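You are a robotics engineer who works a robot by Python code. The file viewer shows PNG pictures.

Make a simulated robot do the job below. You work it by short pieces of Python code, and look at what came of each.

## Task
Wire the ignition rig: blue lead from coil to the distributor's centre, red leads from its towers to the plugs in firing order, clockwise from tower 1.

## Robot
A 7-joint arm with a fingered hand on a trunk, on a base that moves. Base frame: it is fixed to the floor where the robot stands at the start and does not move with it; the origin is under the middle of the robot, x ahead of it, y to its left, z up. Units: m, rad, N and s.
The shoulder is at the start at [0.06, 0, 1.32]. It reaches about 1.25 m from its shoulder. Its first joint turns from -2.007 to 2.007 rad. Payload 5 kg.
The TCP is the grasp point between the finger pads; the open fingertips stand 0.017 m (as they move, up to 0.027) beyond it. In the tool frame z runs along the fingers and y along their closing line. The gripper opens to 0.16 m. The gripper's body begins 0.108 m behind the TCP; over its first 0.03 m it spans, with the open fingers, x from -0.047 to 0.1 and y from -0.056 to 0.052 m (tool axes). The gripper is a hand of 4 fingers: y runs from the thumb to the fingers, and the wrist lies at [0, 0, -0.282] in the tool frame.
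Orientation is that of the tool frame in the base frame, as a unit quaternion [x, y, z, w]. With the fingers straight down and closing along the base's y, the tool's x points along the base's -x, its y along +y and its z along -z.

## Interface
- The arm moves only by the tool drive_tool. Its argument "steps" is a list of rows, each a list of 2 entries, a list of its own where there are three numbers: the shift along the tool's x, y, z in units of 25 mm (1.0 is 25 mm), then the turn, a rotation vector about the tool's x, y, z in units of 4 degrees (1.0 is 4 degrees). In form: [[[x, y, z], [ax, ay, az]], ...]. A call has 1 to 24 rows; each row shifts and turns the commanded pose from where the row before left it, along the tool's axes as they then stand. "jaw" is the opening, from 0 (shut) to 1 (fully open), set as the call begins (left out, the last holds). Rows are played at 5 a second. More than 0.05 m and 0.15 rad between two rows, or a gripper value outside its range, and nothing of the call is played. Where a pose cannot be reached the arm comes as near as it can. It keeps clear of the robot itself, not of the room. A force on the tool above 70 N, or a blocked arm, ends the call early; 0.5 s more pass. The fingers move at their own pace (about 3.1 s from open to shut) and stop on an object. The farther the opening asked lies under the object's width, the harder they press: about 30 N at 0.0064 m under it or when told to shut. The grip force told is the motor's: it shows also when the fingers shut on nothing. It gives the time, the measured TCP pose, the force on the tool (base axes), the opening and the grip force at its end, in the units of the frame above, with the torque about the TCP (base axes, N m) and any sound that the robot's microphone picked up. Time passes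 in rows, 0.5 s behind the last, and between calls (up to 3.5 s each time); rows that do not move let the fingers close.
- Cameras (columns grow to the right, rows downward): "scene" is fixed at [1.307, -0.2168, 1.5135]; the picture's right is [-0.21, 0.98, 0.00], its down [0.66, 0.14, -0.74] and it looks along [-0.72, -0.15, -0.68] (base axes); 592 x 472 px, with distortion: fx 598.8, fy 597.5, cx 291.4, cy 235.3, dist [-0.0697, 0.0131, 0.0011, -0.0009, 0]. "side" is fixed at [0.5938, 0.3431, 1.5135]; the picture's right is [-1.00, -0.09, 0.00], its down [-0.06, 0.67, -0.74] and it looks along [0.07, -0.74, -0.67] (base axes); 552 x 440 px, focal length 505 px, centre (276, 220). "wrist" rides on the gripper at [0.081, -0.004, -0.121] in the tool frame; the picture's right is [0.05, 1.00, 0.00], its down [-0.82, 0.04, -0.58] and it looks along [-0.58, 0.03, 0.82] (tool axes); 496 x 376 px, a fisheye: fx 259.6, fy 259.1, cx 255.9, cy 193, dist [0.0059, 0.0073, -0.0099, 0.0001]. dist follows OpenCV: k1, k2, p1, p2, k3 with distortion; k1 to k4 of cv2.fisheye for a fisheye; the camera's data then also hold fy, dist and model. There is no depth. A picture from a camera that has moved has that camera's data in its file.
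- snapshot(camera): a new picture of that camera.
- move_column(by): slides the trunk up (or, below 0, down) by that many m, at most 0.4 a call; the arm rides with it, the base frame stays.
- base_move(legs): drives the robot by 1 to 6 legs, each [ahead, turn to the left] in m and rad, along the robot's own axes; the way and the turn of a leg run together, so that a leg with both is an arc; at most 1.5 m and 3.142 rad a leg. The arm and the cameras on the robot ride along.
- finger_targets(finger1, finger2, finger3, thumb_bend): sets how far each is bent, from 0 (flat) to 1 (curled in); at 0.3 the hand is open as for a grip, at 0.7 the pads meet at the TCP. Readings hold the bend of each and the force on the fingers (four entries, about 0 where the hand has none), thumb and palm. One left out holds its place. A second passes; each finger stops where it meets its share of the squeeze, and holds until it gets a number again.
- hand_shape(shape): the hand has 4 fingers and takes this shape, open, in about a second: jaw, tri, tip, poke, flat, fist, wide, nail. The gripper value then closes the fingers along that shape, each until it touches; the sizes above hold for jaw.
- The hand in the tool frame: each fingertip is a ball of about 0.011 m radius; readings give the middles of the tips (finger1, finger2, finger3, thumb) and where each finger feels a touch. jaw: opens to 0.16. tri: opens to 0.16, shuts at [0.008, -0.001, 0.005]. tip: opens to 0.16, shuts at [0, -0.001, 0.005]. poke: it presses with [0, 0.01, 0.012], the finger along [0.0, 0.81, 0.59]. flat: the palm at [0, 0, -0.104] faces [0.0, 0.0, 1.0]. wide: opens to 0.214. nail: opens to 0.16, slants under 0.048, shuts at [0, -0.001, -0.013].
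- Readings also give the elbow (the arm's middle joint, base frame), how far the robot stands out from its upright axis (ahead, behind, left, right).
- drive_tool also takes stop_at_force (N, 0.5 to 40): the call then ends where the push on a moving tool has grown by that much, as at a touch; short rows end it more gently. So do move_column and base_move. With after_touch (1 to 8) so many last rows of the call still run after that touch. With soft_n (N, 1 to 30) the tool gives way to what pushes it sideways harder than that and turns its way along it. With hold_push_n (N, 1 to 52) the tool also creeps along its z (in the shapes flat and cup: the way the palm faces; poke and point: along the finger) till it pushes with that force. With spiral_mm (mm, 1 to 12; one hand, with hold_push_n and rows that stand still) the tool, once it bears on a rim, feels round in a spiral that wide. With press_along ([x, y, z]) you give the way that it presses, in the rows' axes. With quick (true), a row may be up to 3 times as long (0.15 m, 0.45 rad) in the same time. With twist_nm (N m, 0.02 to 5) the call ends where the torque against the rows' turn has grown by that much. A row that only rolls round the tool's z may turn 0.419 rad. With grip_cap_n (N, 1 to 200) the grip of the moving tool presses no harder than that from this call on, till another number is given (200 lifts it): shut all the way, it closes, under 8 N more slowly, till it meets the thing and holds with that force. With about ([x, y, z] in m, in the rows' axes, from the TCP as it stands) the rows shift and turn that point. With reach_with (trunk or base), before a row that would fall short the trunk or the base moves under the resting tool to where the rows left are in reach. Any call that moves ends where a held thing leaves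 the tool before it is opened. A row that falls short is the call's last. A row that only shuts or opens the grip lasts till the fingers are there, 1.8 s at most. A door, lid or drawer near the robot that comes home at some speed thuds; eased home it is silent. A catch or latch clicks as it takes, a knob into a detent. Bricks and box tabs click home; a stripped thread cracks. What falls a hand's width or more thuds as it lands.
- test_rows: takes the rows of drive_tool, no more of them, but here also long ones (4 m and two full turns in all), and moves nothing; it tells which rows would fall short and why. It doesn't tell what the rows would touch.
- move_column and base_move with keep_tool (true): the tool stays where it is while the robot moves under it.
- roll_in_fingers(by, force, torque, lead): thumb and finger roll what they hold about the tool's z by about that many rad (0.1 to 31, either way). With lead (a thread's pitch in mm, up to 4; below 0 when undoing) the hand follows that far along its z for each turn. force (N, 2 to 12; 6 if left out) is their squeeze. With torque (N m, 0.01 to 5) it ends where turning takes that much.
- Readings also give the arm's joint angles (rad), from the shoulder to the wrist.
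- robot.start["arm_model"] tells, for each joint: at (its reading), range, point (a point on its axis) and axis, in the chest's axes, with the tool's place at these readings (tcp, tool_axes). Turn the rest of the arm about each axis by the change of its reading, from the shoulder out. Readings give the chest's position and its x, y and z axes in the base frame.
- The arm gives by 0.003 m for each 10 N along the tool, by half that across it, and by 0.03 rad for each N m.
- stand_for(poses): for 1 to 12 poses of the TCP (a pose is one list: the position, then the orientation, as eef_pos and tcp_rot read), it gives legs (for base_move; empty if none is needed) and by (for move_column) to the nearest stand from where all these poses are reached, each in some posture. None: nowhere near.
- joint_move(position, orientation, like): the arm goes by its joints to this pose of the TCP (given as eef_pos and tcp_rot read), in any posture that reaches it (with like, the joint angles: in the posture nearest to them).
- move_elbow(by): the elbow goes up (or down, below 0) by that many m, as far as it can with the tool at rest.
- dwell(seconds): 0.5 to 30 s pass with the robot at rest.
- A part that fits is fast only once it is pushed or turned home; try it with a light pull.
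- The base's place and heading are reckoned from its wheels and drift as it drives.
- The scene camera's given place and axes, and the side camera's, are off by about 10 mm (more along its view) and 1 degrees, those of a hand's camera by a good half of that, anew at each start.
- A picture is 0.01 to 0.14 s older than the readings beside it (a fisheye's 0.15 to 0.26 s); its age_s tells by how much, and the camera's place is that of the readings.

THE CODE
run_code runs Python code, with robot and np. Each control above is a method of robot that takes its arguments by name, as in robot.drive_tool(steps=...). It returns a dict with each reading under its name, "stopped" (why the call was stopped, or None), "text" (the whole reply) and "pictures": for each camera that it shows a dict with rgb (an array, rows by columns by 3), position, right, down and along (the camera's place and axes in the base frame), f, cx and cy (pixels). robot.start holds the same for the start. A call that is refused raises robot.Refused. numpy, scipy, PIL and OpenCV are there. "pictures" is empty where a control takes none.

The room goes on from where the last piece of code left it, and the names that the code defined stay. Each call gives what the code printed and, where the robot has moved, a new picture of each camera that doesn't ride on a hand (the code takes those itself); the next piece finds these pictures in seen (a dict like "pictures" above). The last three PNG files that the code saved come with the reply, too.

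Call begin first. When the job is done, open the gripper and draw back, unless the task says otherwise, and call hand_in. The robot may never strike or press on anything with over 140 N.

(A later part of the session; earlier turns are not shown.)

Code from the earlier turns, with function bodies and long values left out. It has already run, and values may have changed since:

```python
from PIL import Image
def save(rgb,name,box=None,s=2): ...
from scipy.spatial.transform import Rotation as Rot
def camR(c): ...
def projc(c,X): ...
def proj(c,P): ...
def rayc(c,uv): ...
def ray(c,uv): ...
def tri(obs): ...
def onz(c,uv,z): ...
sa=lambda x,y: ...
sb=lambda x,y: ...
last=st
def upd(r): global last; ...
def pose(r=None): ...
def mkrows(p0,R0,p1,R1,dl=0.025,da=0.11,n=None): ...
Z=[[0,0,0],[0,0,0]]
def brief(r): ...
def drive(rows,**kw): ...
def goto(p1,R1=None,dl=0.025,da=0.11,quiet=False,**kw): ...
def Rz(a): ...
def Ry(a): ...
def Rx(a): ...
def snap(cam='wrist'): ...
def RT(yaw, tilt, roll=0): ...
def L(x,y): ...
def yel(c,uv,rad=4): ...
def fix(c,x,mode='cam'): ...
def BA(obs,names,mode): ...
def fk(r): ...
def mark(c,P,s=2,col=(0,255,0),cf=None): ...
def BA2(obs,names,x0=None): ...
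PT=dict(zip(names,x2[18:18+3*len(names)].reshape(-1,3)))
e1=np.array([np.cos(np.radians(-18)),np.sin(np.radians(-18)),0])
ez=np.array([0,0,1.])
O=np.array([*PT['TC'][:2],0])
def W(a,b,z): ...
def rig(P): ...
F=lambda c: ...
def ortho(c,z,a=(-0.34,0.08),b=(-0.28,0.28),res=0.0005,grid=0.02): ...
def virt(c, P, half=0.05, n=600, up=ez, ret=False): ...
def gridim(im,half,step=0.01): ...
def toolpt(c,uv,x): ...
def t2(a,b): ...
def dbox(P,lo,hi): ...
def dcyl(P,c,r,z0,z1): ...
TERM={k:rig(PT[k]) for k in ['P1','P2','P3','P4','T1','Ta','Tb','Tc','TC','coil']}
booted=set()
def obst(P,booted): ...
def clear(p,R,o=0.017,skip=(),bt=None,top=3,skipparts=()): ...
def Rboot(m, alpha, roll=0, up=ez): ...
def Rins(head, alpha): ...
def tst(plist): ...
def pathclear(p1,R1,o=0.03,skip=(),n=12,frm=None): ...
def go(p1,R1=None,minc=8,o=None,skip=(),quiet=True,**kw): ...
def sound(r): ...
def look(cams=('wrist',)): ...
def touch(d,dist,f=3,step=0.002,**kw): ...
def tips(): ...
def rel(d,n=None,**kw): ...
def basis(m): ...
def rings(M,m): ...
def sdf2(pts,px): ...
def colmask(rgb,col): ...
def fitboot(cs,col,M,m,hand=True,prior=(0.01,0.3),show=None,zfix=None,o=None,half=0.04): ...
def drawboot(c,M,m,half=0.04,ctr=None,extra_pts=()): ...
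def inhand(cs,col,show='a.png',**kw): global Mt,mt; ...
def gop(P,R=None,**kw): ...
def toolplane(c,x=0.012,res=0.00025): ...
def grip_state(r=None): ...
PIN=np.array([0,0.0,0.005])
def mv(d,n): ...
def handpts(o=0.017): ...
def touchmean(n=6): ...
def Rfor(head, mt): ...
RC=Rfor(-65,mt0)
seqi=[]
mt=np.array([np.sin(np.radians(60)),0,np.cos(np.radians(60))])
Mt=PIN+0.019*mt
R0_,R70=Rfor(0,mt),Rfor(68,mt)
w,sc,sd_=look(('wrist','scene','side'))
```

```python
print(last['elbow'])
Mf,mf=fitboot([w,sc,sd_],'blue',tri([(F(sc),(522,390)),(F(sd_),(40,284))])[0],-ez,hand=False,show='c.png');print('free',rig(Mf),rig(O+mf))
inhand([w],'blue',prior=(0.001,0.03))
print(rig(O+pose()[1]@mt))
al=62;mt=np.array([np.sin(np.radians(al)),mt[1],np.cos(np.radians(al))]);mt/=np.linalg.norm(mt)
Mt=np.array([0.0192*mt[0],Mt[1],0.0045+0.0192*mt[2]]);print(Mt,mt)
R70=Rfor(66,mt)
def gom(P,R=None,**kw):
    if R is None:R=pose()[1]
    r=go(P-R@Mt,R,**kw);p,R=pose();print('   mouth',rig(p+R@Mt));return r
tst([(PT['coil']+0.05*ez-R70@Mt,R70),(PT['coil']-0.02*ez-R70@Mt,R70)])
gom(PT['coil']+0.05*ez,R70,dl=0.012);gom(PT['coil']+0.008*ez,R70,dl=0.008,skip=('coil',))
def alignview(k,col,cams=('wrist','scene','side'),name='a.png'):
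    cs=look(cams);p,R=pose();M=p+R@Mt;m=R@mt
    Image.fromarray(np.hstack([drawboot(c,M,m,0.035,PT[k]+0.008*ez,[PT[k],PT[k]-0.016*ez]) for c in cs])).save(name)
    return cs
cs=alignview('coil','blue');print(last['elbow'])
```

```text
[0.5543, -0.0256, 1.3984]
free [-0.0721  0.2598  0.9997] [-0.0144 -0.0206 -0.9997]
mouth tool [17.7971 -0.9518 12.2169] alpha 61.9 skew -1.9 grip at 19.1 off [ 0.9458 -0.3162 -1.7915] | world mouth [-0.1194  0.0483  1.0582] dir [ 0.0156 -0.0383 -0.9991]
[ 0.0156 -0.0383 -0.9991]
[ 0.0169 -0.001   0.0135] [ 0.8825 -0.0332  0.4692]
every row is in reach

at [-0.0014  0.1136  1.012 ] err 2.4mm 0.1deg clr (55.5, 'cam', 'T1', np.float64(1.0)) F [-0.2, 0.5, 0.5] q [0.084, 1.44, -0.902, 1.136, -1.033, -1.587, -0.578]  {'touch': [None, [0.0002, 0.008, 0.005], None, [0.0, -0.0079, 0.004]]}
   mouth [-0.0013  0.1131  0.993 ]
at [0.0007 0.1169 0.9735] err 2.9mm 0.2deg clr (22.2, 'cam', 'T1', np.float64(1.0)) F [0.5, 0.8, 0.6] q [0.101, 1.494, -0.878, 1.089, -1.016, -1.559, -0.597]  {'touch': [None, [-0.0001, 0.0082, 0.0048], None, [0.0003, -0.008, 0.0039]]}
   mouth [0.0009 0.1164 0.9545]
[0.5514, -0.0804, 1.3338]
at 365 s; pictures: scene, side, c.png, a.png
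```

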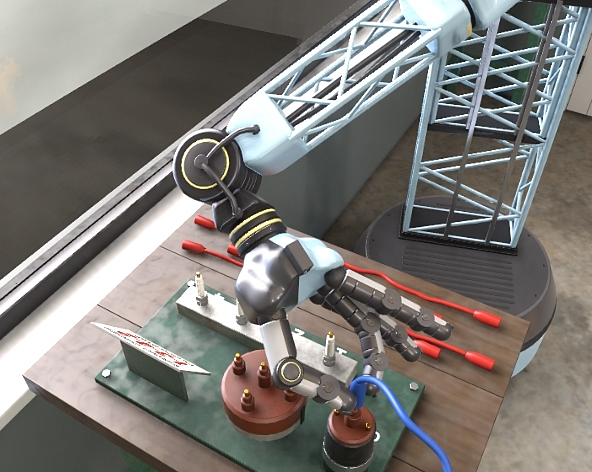

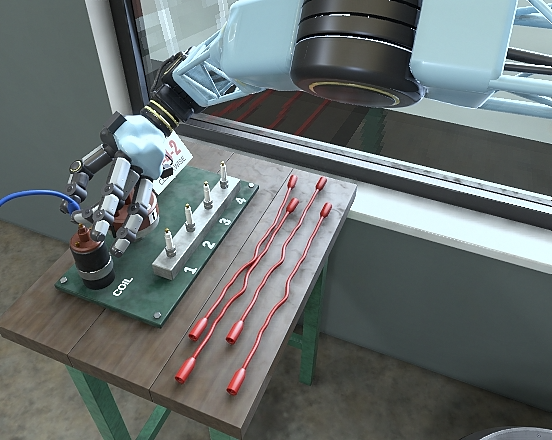

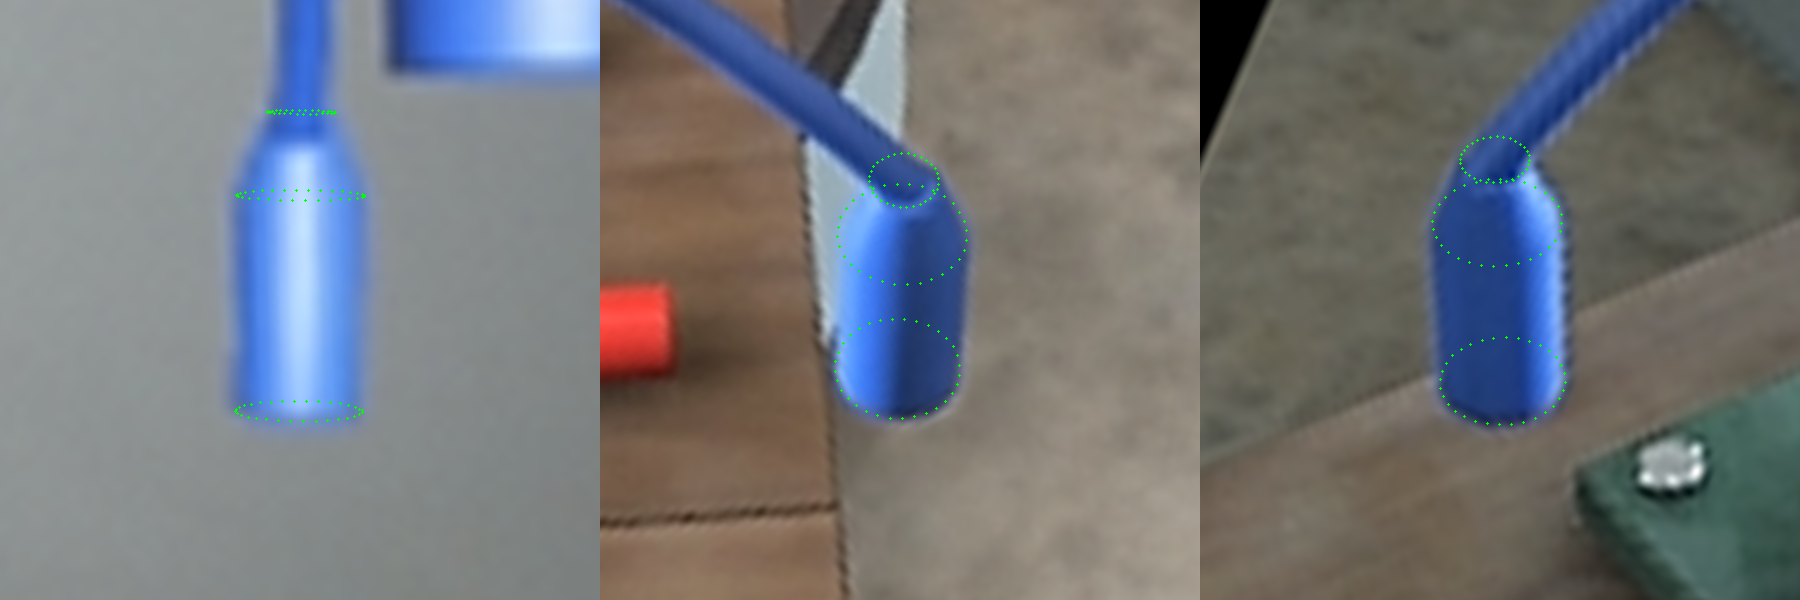

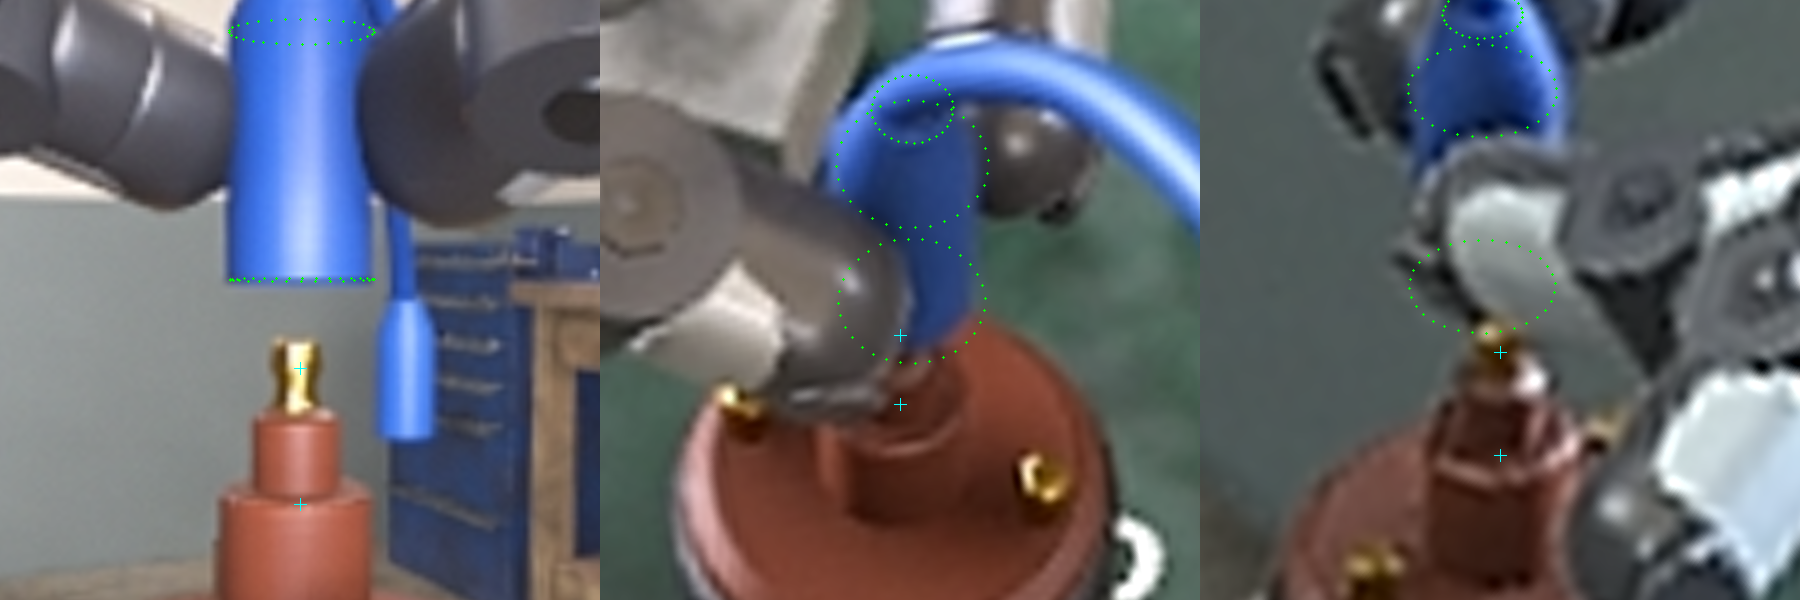

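```python
def mouth():
    p,R=pose();return p+R@Mt
R=pose()[1];hd=R[:,2]*[1,1,0];hd/=np.linalg.norm(hd)
p,_=pose();drive(mkrows(p,R,p+0.0005*R[:,1]-0.0005*hd-0.003*ez,R,n=2))
r=touch(-ez,0.024,4,0.001);print('mouth-PT',(rig(mouth())-TERM['coil'])*1000,r['ft_torque']);grip_state()
cs=alignview('coil','blue')
```

```text
touch: moved 13.4 pin [0.0001 0.1161 0.9563] F [0.5, -1.0, 0.7] ff [0.0, 28.2, 0.0, 0.0, 28.5, 0.1] op 0.0124 | stopped in row 17: the force on the tool changed by as much as was asked; the commanded pose now lies on the row's line, as far along as the tool got {'touch': [None, [-0.0003, 0.0077, 0.0051], None, [-0.0003, -0.0079, 0.0048]], 'stopped in row 17': "the force on the tool changed by as much as was asked; the commanded pose now lies on the row's line, as far along as the tool got"}
mouth-PT [ 0.5594  0.776  -6.9708] [-0.04, 0.05, 0.01]
  t 371.0 op 0.0124 F 30.2 [0.0, 28.2, 0.0, 0.0, 28.5, 0.1] tips [[30.6, 94.5, 3.9], [0.0, 15.1, 4.7], [-29.6, 107.9, -1.3], [-0.3, -17.3, 2.2]] touch [None, [-0.3, 7.7, 5.1], None, [-0.3, -7.9, 4.8]] stopped in row 17: the force on the tool changed by as much as was asked; the commanded pose now lies on the row's line, as far along as the tool got
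at 372 s; pictures: scene, side, a.png
```

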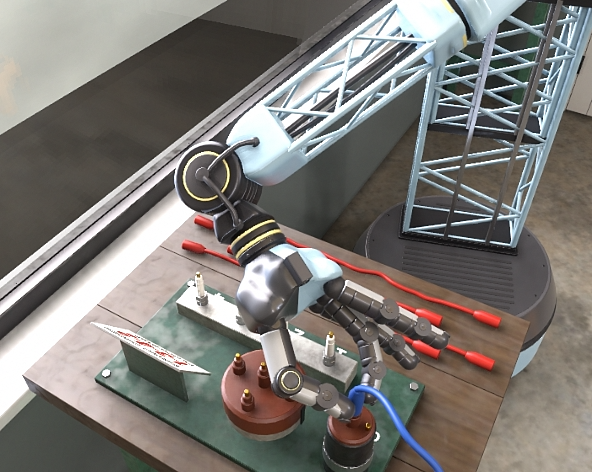

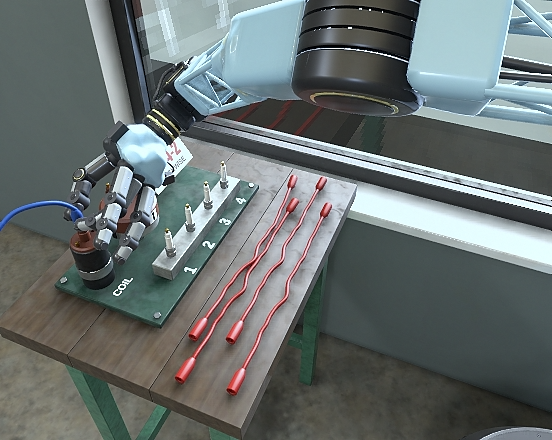

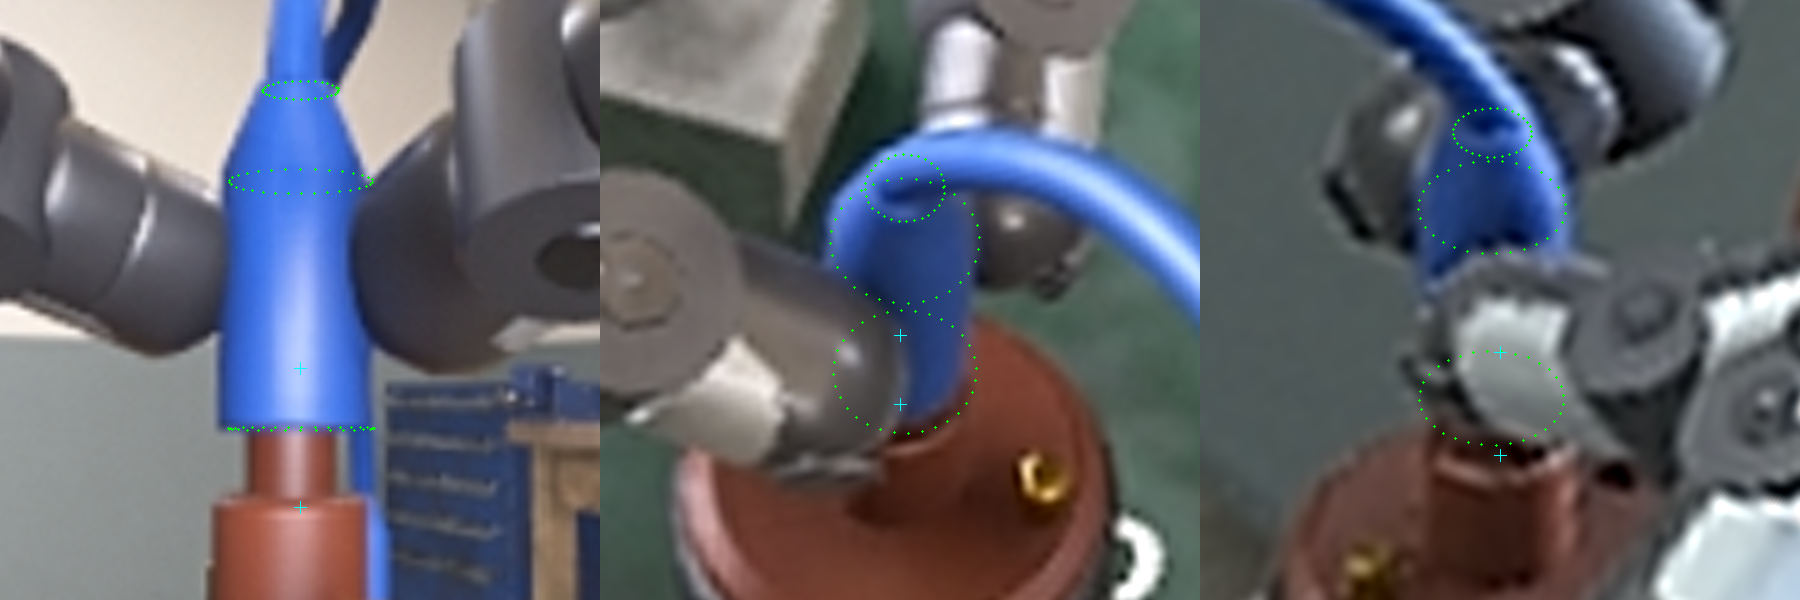

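```python
p,R=pose();drive(mkrows(p,R,p+0.0008*R[:,1],R,n=1))
r=touch(-ez,0.014,12,0.0007);print('mouth-PT',(rig(mouth())-TERM['coil'])*1000,r['ft_torque']);grip_state()
cs=alignview('coil','blue')
```

```text
touch: moved 7.1 pin [-0.0009  0.115   0.9491] F [0.7, -2.8, 1.2] ff [0.0, 28.1, 0.0, 0.0, 30.6, 0.0] op 0.0125 | stopped in row 20: the force on the tool changed by as much as was asked; the commanded pose now lies on the row's line, as far along as the tool got {'touch': [None, [-0.0001, 0.0078, 0.0054], None, [0.0003, -0.0083, 0.0038]], 'heard': 'snap', 'stopped in row 20': "the force on the tool changed by as much as was asked; the commanded pose now lies on the row's line, as far along as the tool got"}
mouth-PT [ -0.5184  -0.4    -14.0937] [-0.07, -0.02, -0.02]
  t 378.2 op 0.0125 F 29.6 [0.0, 28.1, 0.0, 0.0, 30.6, 0.0] tips [[30.6, 94.5, 3.9], [0.0, 15.1, 4.7], [-29.6, 107.9, -1.3], [-0.3, -17.3, 2.2]] touch [None, [-0.1, 7.8, 5.4], None, [0.3, -8.3, 3.8]] stopped in row 20: the force on the tool changed by as much as was asked; the commanded pose now lies on the row's line, as far along as the tool got
at 379 s; pictures: scene, side, a.png
```

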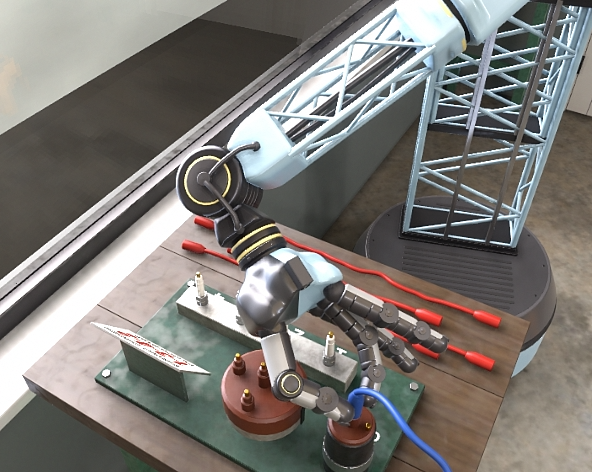

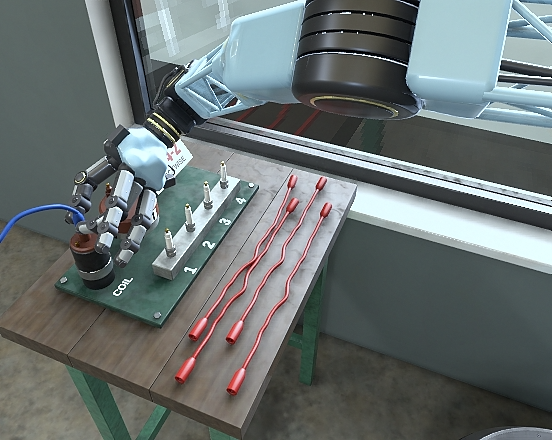

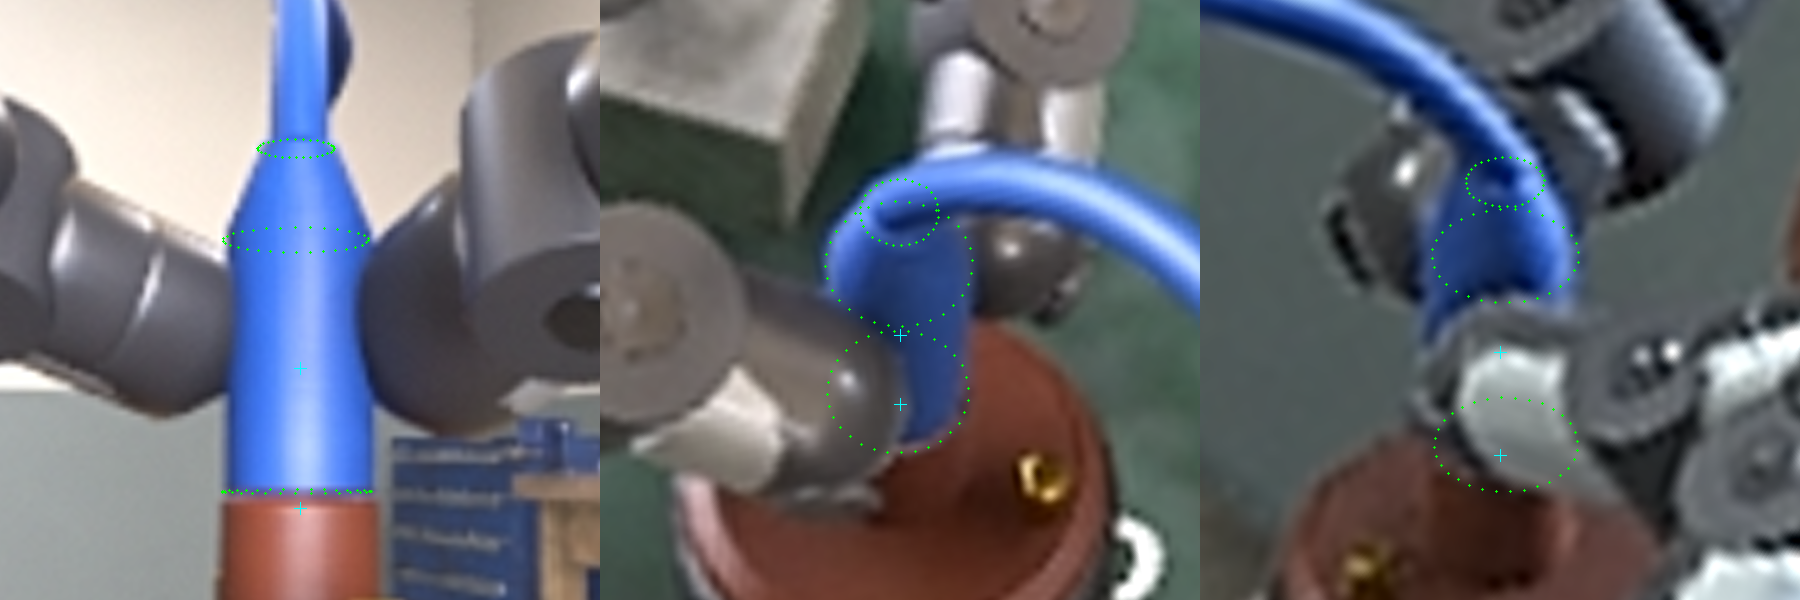

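```python
def pulltest(k,f=3):
    z0=mouth()[2];r=touch(ez,0.005,f,0.0005);print('pull: rose',round((mouth()[2]-z0)*1000,1),'stopped' if r['stopped'] else 'NOT STOPPED',r.get('heard'))
    r=touch(-ez,0.008,6,0.0007);print('reseat mouth-PT',(rig(mouth())-TERM[k])*1000,r.get('heard'))
pulltest('coil')
drive([Z]*2,jaw=0.19);drive([Z]*3);grip_state()
booted.add('coil')
p,R=pose();go(p-0.035*hd+0.03*ez,R,skip=('coil',),dl=0.008)
w,sc,sd_=look(('wrist','scene','side'))
Image.fromarray(np.hstack([virt(c,PT['coil']+0.005*ez,0.045) for c in(w,sc,sd_)])).save('a.png')
save(w['rgb'],'b.png')
```

```text
touch: moved 0.1 pin [-0.0009  0.115   0.9492] F [0.9, -1.8, -0.8] ff [0.0, 27.9, 0.0, 0.0, 30.4, 0.0] op 0.0125 | stopped in row 7: the force on the tool changed by as much as was asked; the commanded pose now lies on the row's line, as far along as the tool got {'touch': [None, [-0.0003, 0.0078, 0.0054], None, [-0.0006, -0.0083, 0.0041]], 'stopped in row 7': "the force on the tool changed by as much as was asked; the commanded pose now lies on the row's line, as far along as the tool got"}
pull: rose 0.1 stopped None
touch: moved 0.1 pin [-0.0009  0.115   0.9491] F [0.3, -3.0, 0.6] ff [0.1, 28.0, 0.0, 0.0, 30.5, 0.0] op 0.0125 | stopped in row 7: the force on the tool changed by as much as was asked; the commanded pose now lies on the row's line, as far along as the tool got {'touch': [None, [0.0001, 0.0081, 0.0043], None, [0.0002, -0.0087, 0.0031]], 'stopped in row 7': "the force on the tool changed by as much as was asked; the commanded pose now lies on the row's line, as far along as the tool got"}
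reseat mouth-PT [ -0.5184  -0.4    -14.0937] None
  t 385.3 op 0.0322 F 0.0 [0.0, 0.1, 0.0, 0.1, 0.1, 0.0] tips [[30.7, 120.8, -11.5], [-0.3, 25.1, 5.9], [-29.5, 122.9, -12.8], [0.6, -28.4, 4.2]] touch [] 
at [-0.0154  0.0839  0.977 ] err 2.4mm 0.0deg clr (12.6, 'cam', 'T1', np.float64(0.0)) F [-0.3, 0.3, -0.6] q [0.124, 1.478, -0.887, 1.133, -1.038, -1.599, -0.628]
at 387 s; pictures: scene, side, a.png, b.png
```

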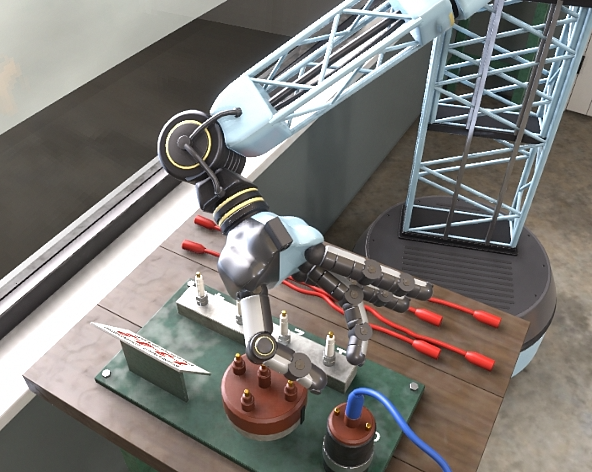

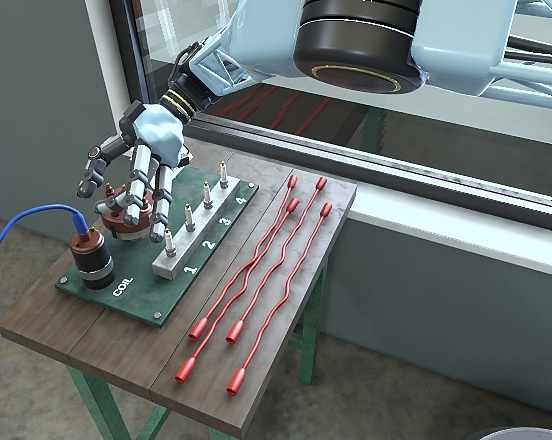

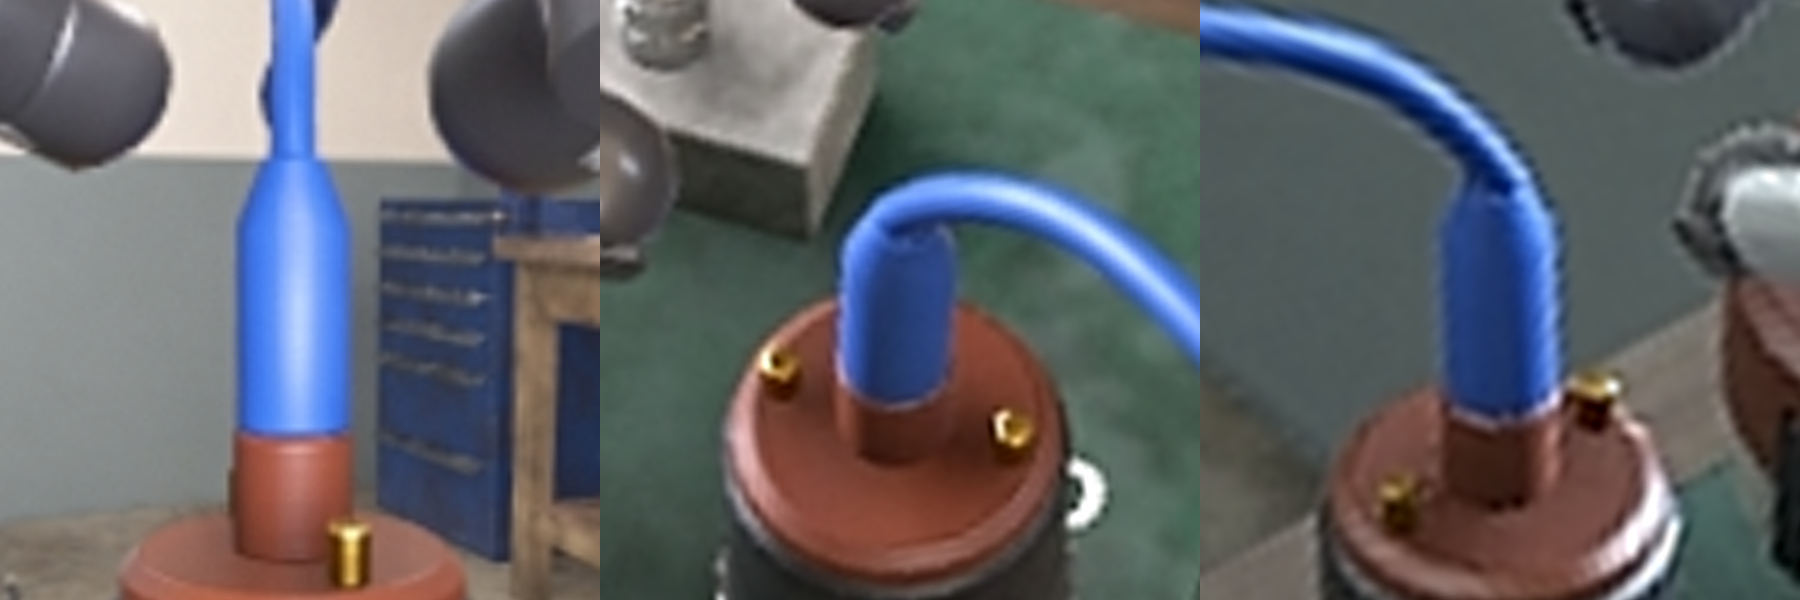

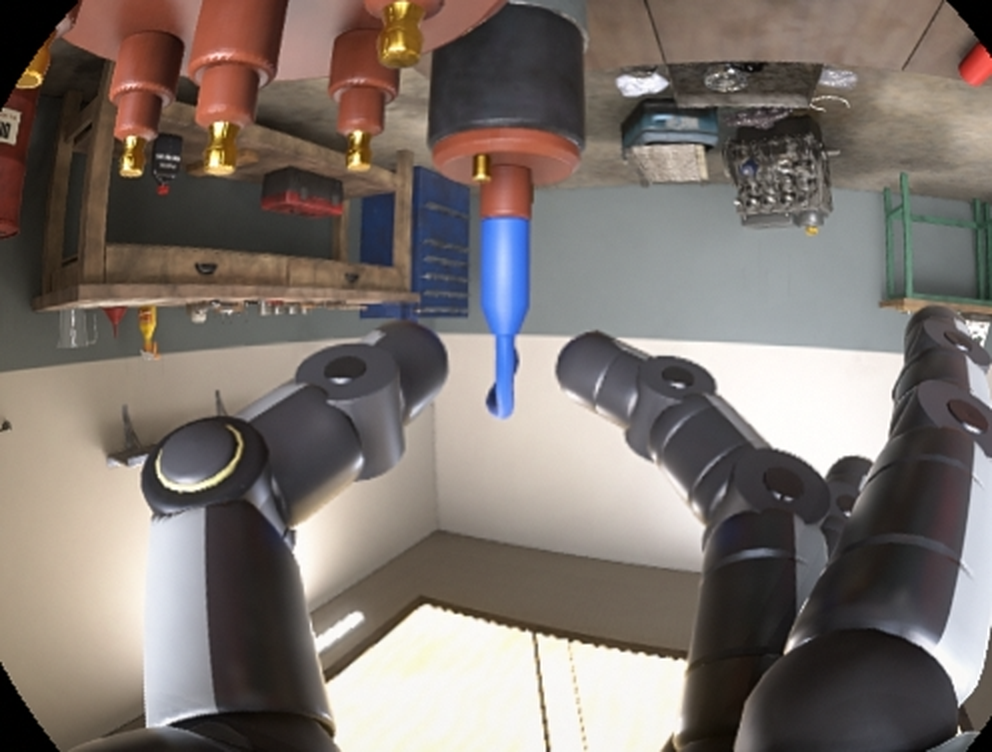

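```python
p,R=pose();go(p-0.03*hd+0.08*ez,R,dl=0.015)
gop(W(-.15,.03,1.08),R)
Rn=Rins(0,30)
def jm(P,R,like=None):
    kw={} if like is None else {'like':like}
    r=upd(robot.joint_move(position=(P-R@PIN).tolist(),orientation=Rot.from_matrix(R).as_quat().tolist(),**kw));p,R2=pose()
    print('jm at',rig(p+R2@PIN),'q',r['joint angles'],'elbow',r['elbow'],r['stopped'] or '',sound(r));return r
gop(W(-.22,.05,1.12),Rins(20,40))
jm(W(-.22,.10,1.12),Rins(0,20),[0.2,0.8,0.1,1.6,-0.2,0.4,-1.2])
```

```text
at [-0.024   0.057   1.0577] err 3.5mm 0.0deg clr (26.4, 'ttip', 'coil', np.float64(0.0)) F [0.4, 1.0, -0.4] q [0.122, 1.368, -0.929, 1.218, -1.101, -1.669, -0.609]  
at [-0.1516  0.03    1.0806] err 1.8mm 0.0deg clr (82.3, 'nail', 'coil', np.float64(0.0)) F [0.4, -0.2, -0.1] q [0.087, 1.197, -0.888, 1.627, -1.258, -1.745, -0.878]  
at [-0.2193  0.049   1.1204] err 1.3mm 0.3deg clr (127.8, 'wrist', 'wall', np.float64(0.0)) F [-0.7, 0.0, 0.4] q [-0.452, 0.93, -1.133, 2.157, -1.117, -1.016, -0.393]  
jm at [-0.2207  0.101   1.1192] q [0.295, 0.539, 0.089, 1.957, -0.253, 0.305, -1.255] elbow [0.3427, -0.0815, 1.7294]
at 397 s; pictures: scene, side
```

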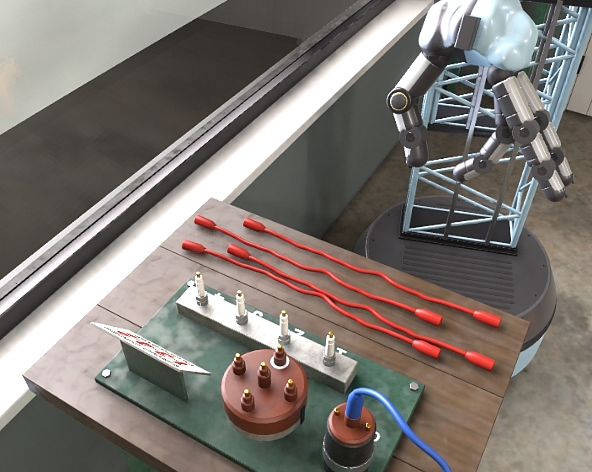

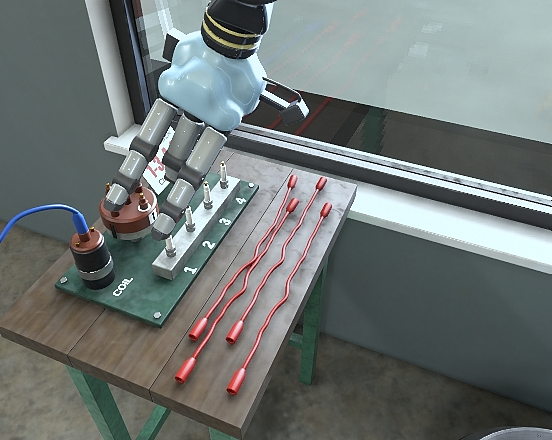

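```python
gop(W(-.12,.28,0.97),Rins(0,40));wa,=look()
gop(W(-.06,.36,0.93),Rins(-20,40));wb,=look()
save(np.hstack([wa['rgb'],wb['rgb']]),'a.png',None,2)
```

```text
at [-0.1191  0.2796  0.9705] err 1.1mm 0.2deg clr (151.4, 'nail', 'coilb', np.float64(0.91)) F [0.3, 0.2, -0.7] q [-0.38, 0.99, -0.443, 1.773, -0.087, -0.194, -0.922]  
at [-0.0591  0.3597  0.9306] err 1.2mm 0.2deg clr (134.3, 'nail', 'table', np.float64(0.82)) F [0.1, -0.7, 0.5] q [-0.595, 1.285, -0.703, 1.351, 0.206, 0.251, -0.621]
at 402 s; pictures: scene, side, a.png
```

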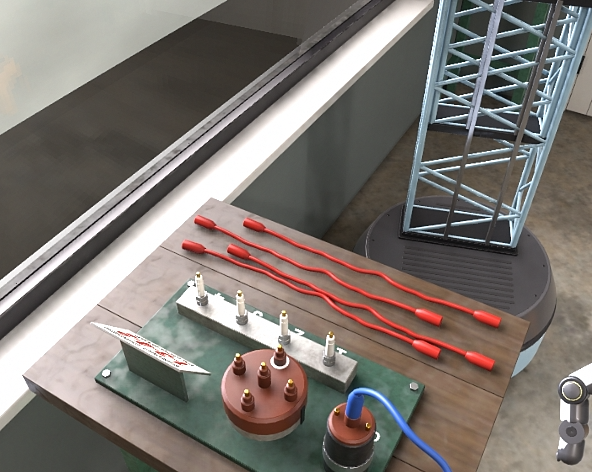

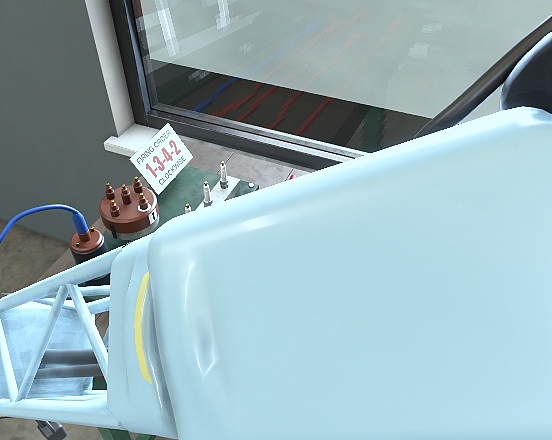

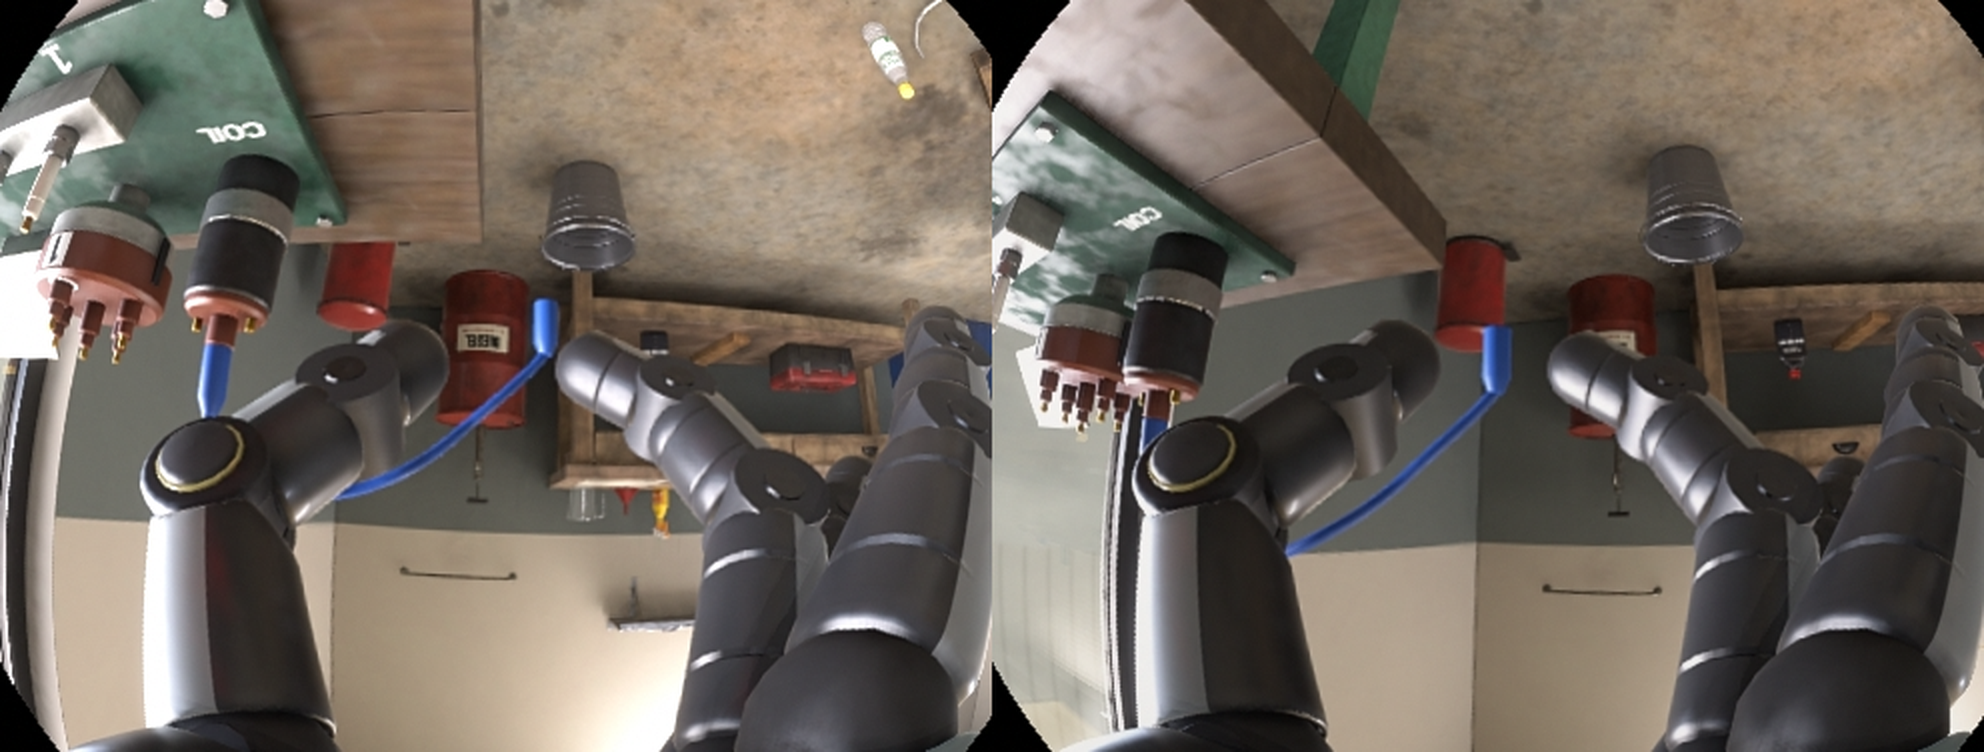

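```python
M,e=tri([(F(wa),L(545,299)),(F(wb),L(1497,327))]);print(rig(M),e)
M,m=fitboot([wa,wb],'blue',M,-ez,o=0.032,show='b.png');print(rig(M),rig(O+m))
G=M+0.019*ez
for h in(0,-10,10):
    Rg=Rins(h,35);tst([(G-0.05*(Rz(h)@e1)-Rg@PIN,Rg),(G-Rg@PIN,Rg)])
```

```text
[0.0851 0.31   0.8601] [0.5, 0.6]
[0.0879 0.3097 0.862 ] [ 0.0279 -0.0039 -0.9996]
every row is in reach

every row is in reach

every row is in reach
at 402 s; pictures: scene, side, b.png
```

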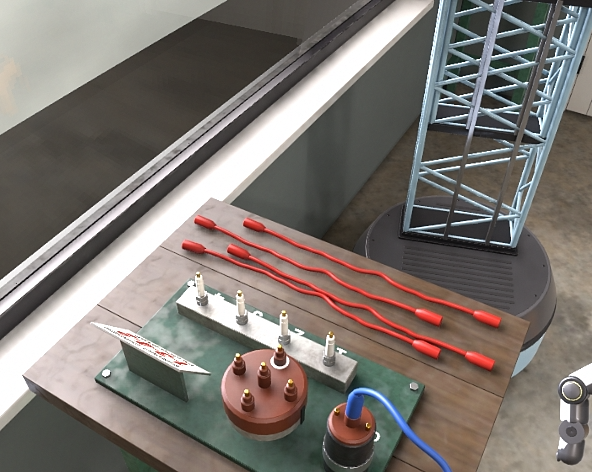

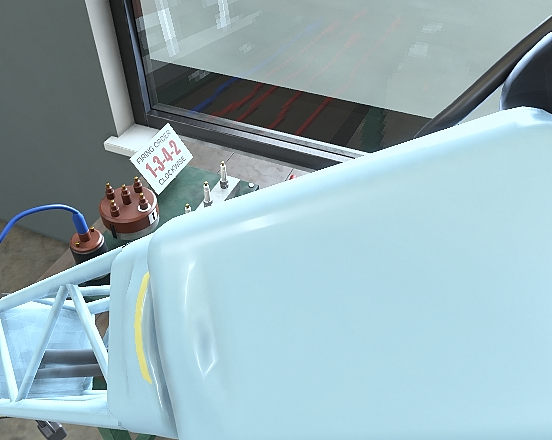

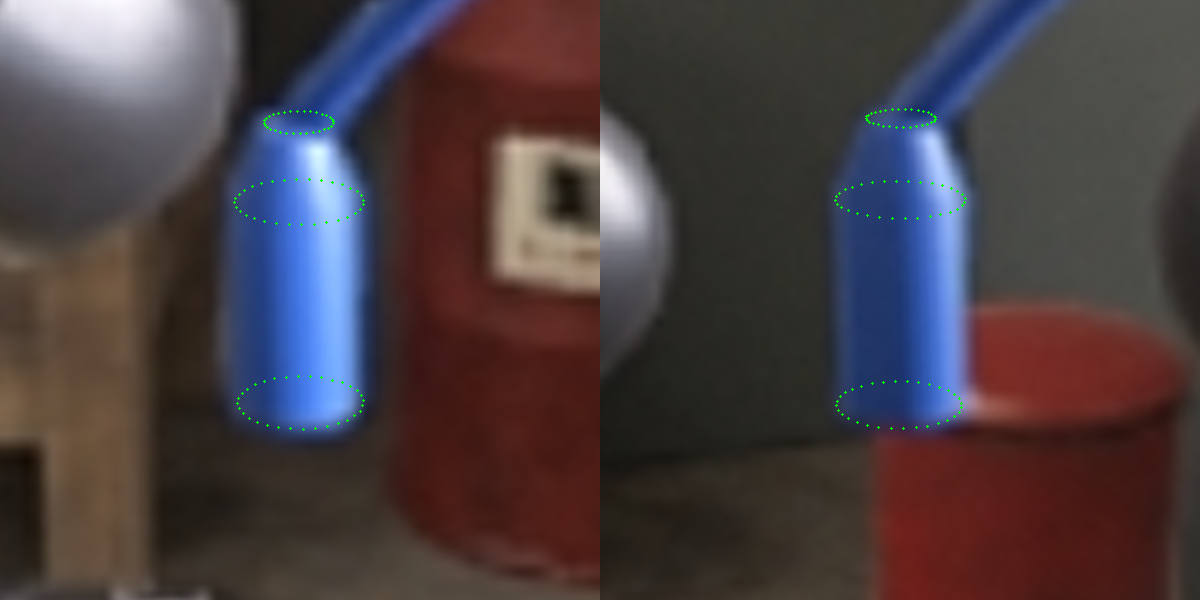

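```python
vs=[]
for h in(-25,22):
    gop(G-0.05*(Rz(h)@e1),Rins(h,35),dl=0.015,da=0.07);vs+=look()
M,m=fitboot(vs,'blue',M,-ez,o=0.032,show='b.png',prior=(0.01,0.02));print(rig(M),rig(O+m))
G=M+0.020*ez;Rg=Rins(0,35)
gop(G-0.03*e1,Rg,dl=0.012,da=0.07);gop(G,Rg,dl=0.006)
w,=look();p,R=pose();Mt,mt=R.T@(M-p),R.T@(-ez);print(Mt);inhand([w],'blue',prior=(0.004,0.01))
```

```text
at [0.042  0.3304 0.8816] err 0.9mm 0.5deg clr (78.4, 'nail', 'table', np.float64(1.0)) F [-0.1, 0.1, 0.2] q [-0.358, 1.475, -0.681, 0.852, 0.241, 0.555, -0.616]  
at [0.0408 0.2916 0.8816] err 1.1mm 0.2deg clr (65.9, 'nail', 'table', np.float64(1.0)) F [-0.2, -0.5, -0.6] q [0.187, 1.265, 0.18, 1.145, -0.18, 0.141, -1.658]  
[0.0865 0.3095 0.8615] [-0.0456 -0.0187 -0.9988]
at [0.0577 0.3093 0.8815] err 1.3mm 0.1deg clr (65.9, 'nail', 'table', np.float64(0.0)) F [0.1, -0.1, -0.2] q [-0.133, 1.323, -0.276, 1.03, 0.054, 0.237, -1.162]  
at [0.0856 0.3094 0.8811] err 1.0mm 0.2deg clr (68.9, 'nail', 'table', np.float64(0.0)) F [0.1, -0.4, -0.6] q [-0.112, 1.391, -0.297, 0.878, 0.112, 0.321, -1.21]  
[0.0104 0.0002 0.0216]
mouth tool [10.1989  0.5442 21.5438] alpha 34.9 skew -0.7 grip at 19.4 off [-0.892   0.7856  0.6337] | world mouth [0.0867 0.3099 0.8617] dir [ 0.0002 -0.0128 -0.9999]
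at 412 s; pictures: scene, side, b.png, a.png
```

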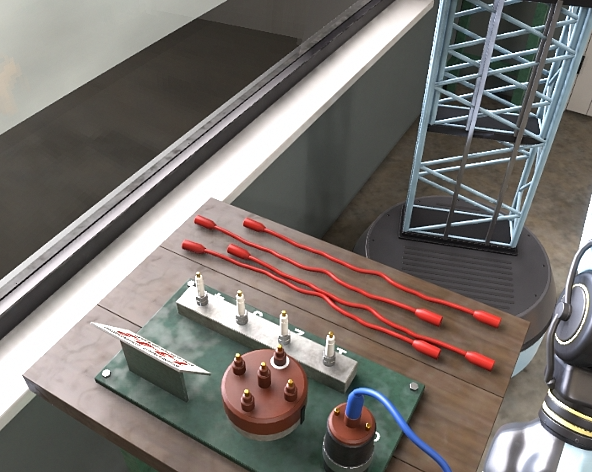

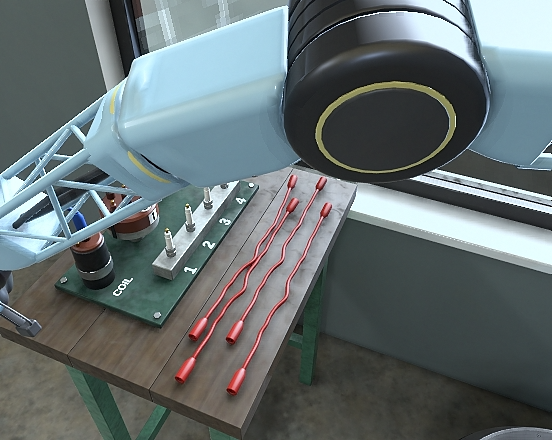

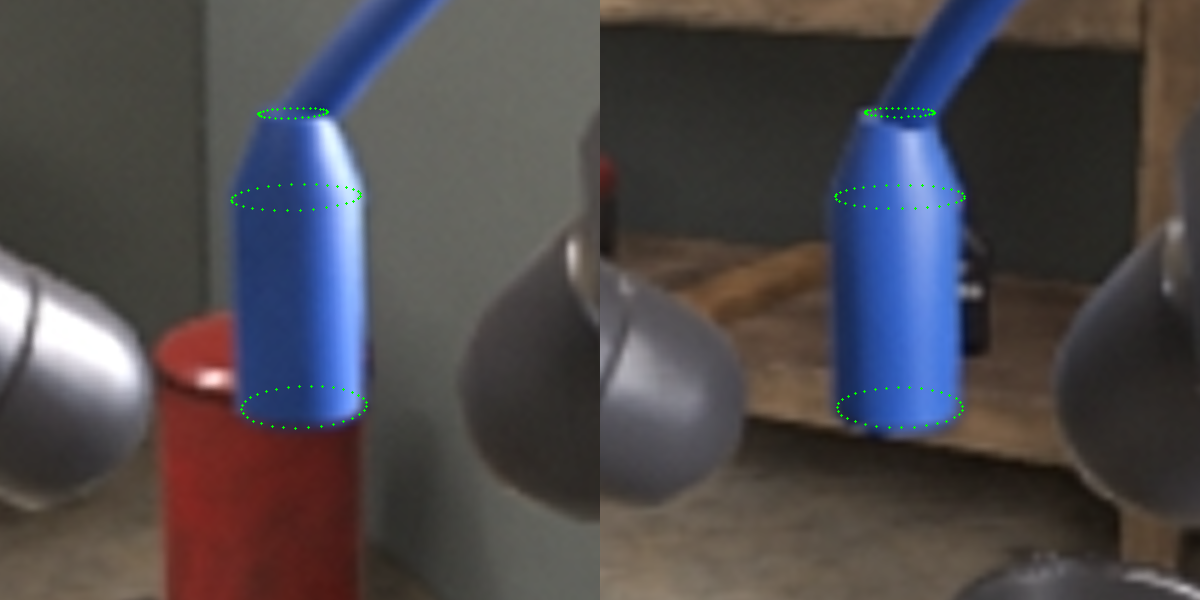

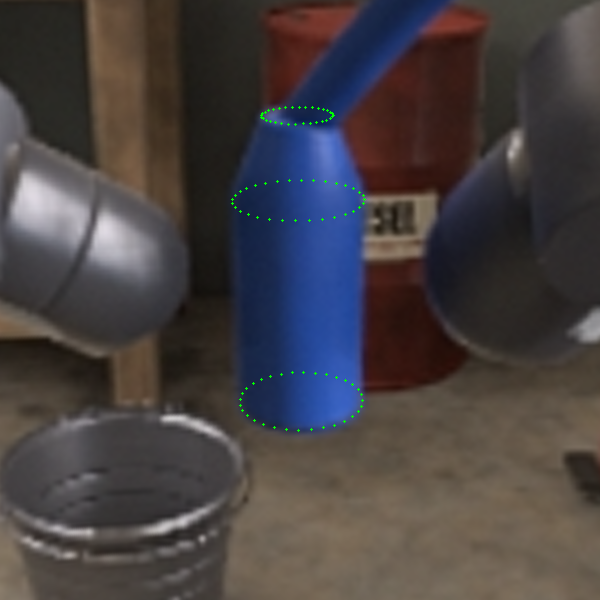

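```python
rel(0.001*e1,n=1)
def closecheck():
    r=drive([Z]*3,jaw=0,grip_cap_n=6);r=drive([Z]*3);grip_state();T=touchmean(6)
    if T is None:return None
    c=T.mean(0)-np.array([0,0,0.0049]);u=np.array([-mt[2],0,mt[0]]);off=2*(c@u);print('boot offset outward (mm) ~',round(off*1000,1));return off
off=closecheck()
w,=look();inhand([w],'blue',prior=(0.004,0.01))
```

```text
rel [ 1.  -0.3  0. ] pin [0.0846 0.3096 0.8817] F [0.3, 0.0, -0.2] ff [0.0, 0.0, 0.0, 0.1, 0.0, 0.0] op 0.0322 0.1 |  
  t 415.1 op 0.0108 F 5.8 [0.1, 5.9, 0.0, 0.0, 5.9, 0.0] tips [[30.3, 94.1, 3.7], [0.0, 16.9, 6.5], [-29.3, 98.1, 3.7], [0.6, -17.5, 4.5]] touch [None, [-0.3, 8.6, 5.5], None, [-0.1, -7.4, 5.6]] 
touch mean [[-0.2, 8.9, 6.1], [0.1, -7.9, 4.8]] sd 0.39 op 0.0108 ff [0.0, 5.9, 0.1, 0.0, 5.9, 0.0]
boot offset outward (mm) ~ 0.7
mouth tool [10.8843 -0.0939 23.2881] alpha 35.1 skew -2.7 grip at 21.2 off [-1.2898  0.9026  0.958 ] | world mouth [0.0863 0.3097 0.8602] dir [-0.0034 -0.0473 -0.9989]
at 419 s; pictures: scene, side, a.png
```

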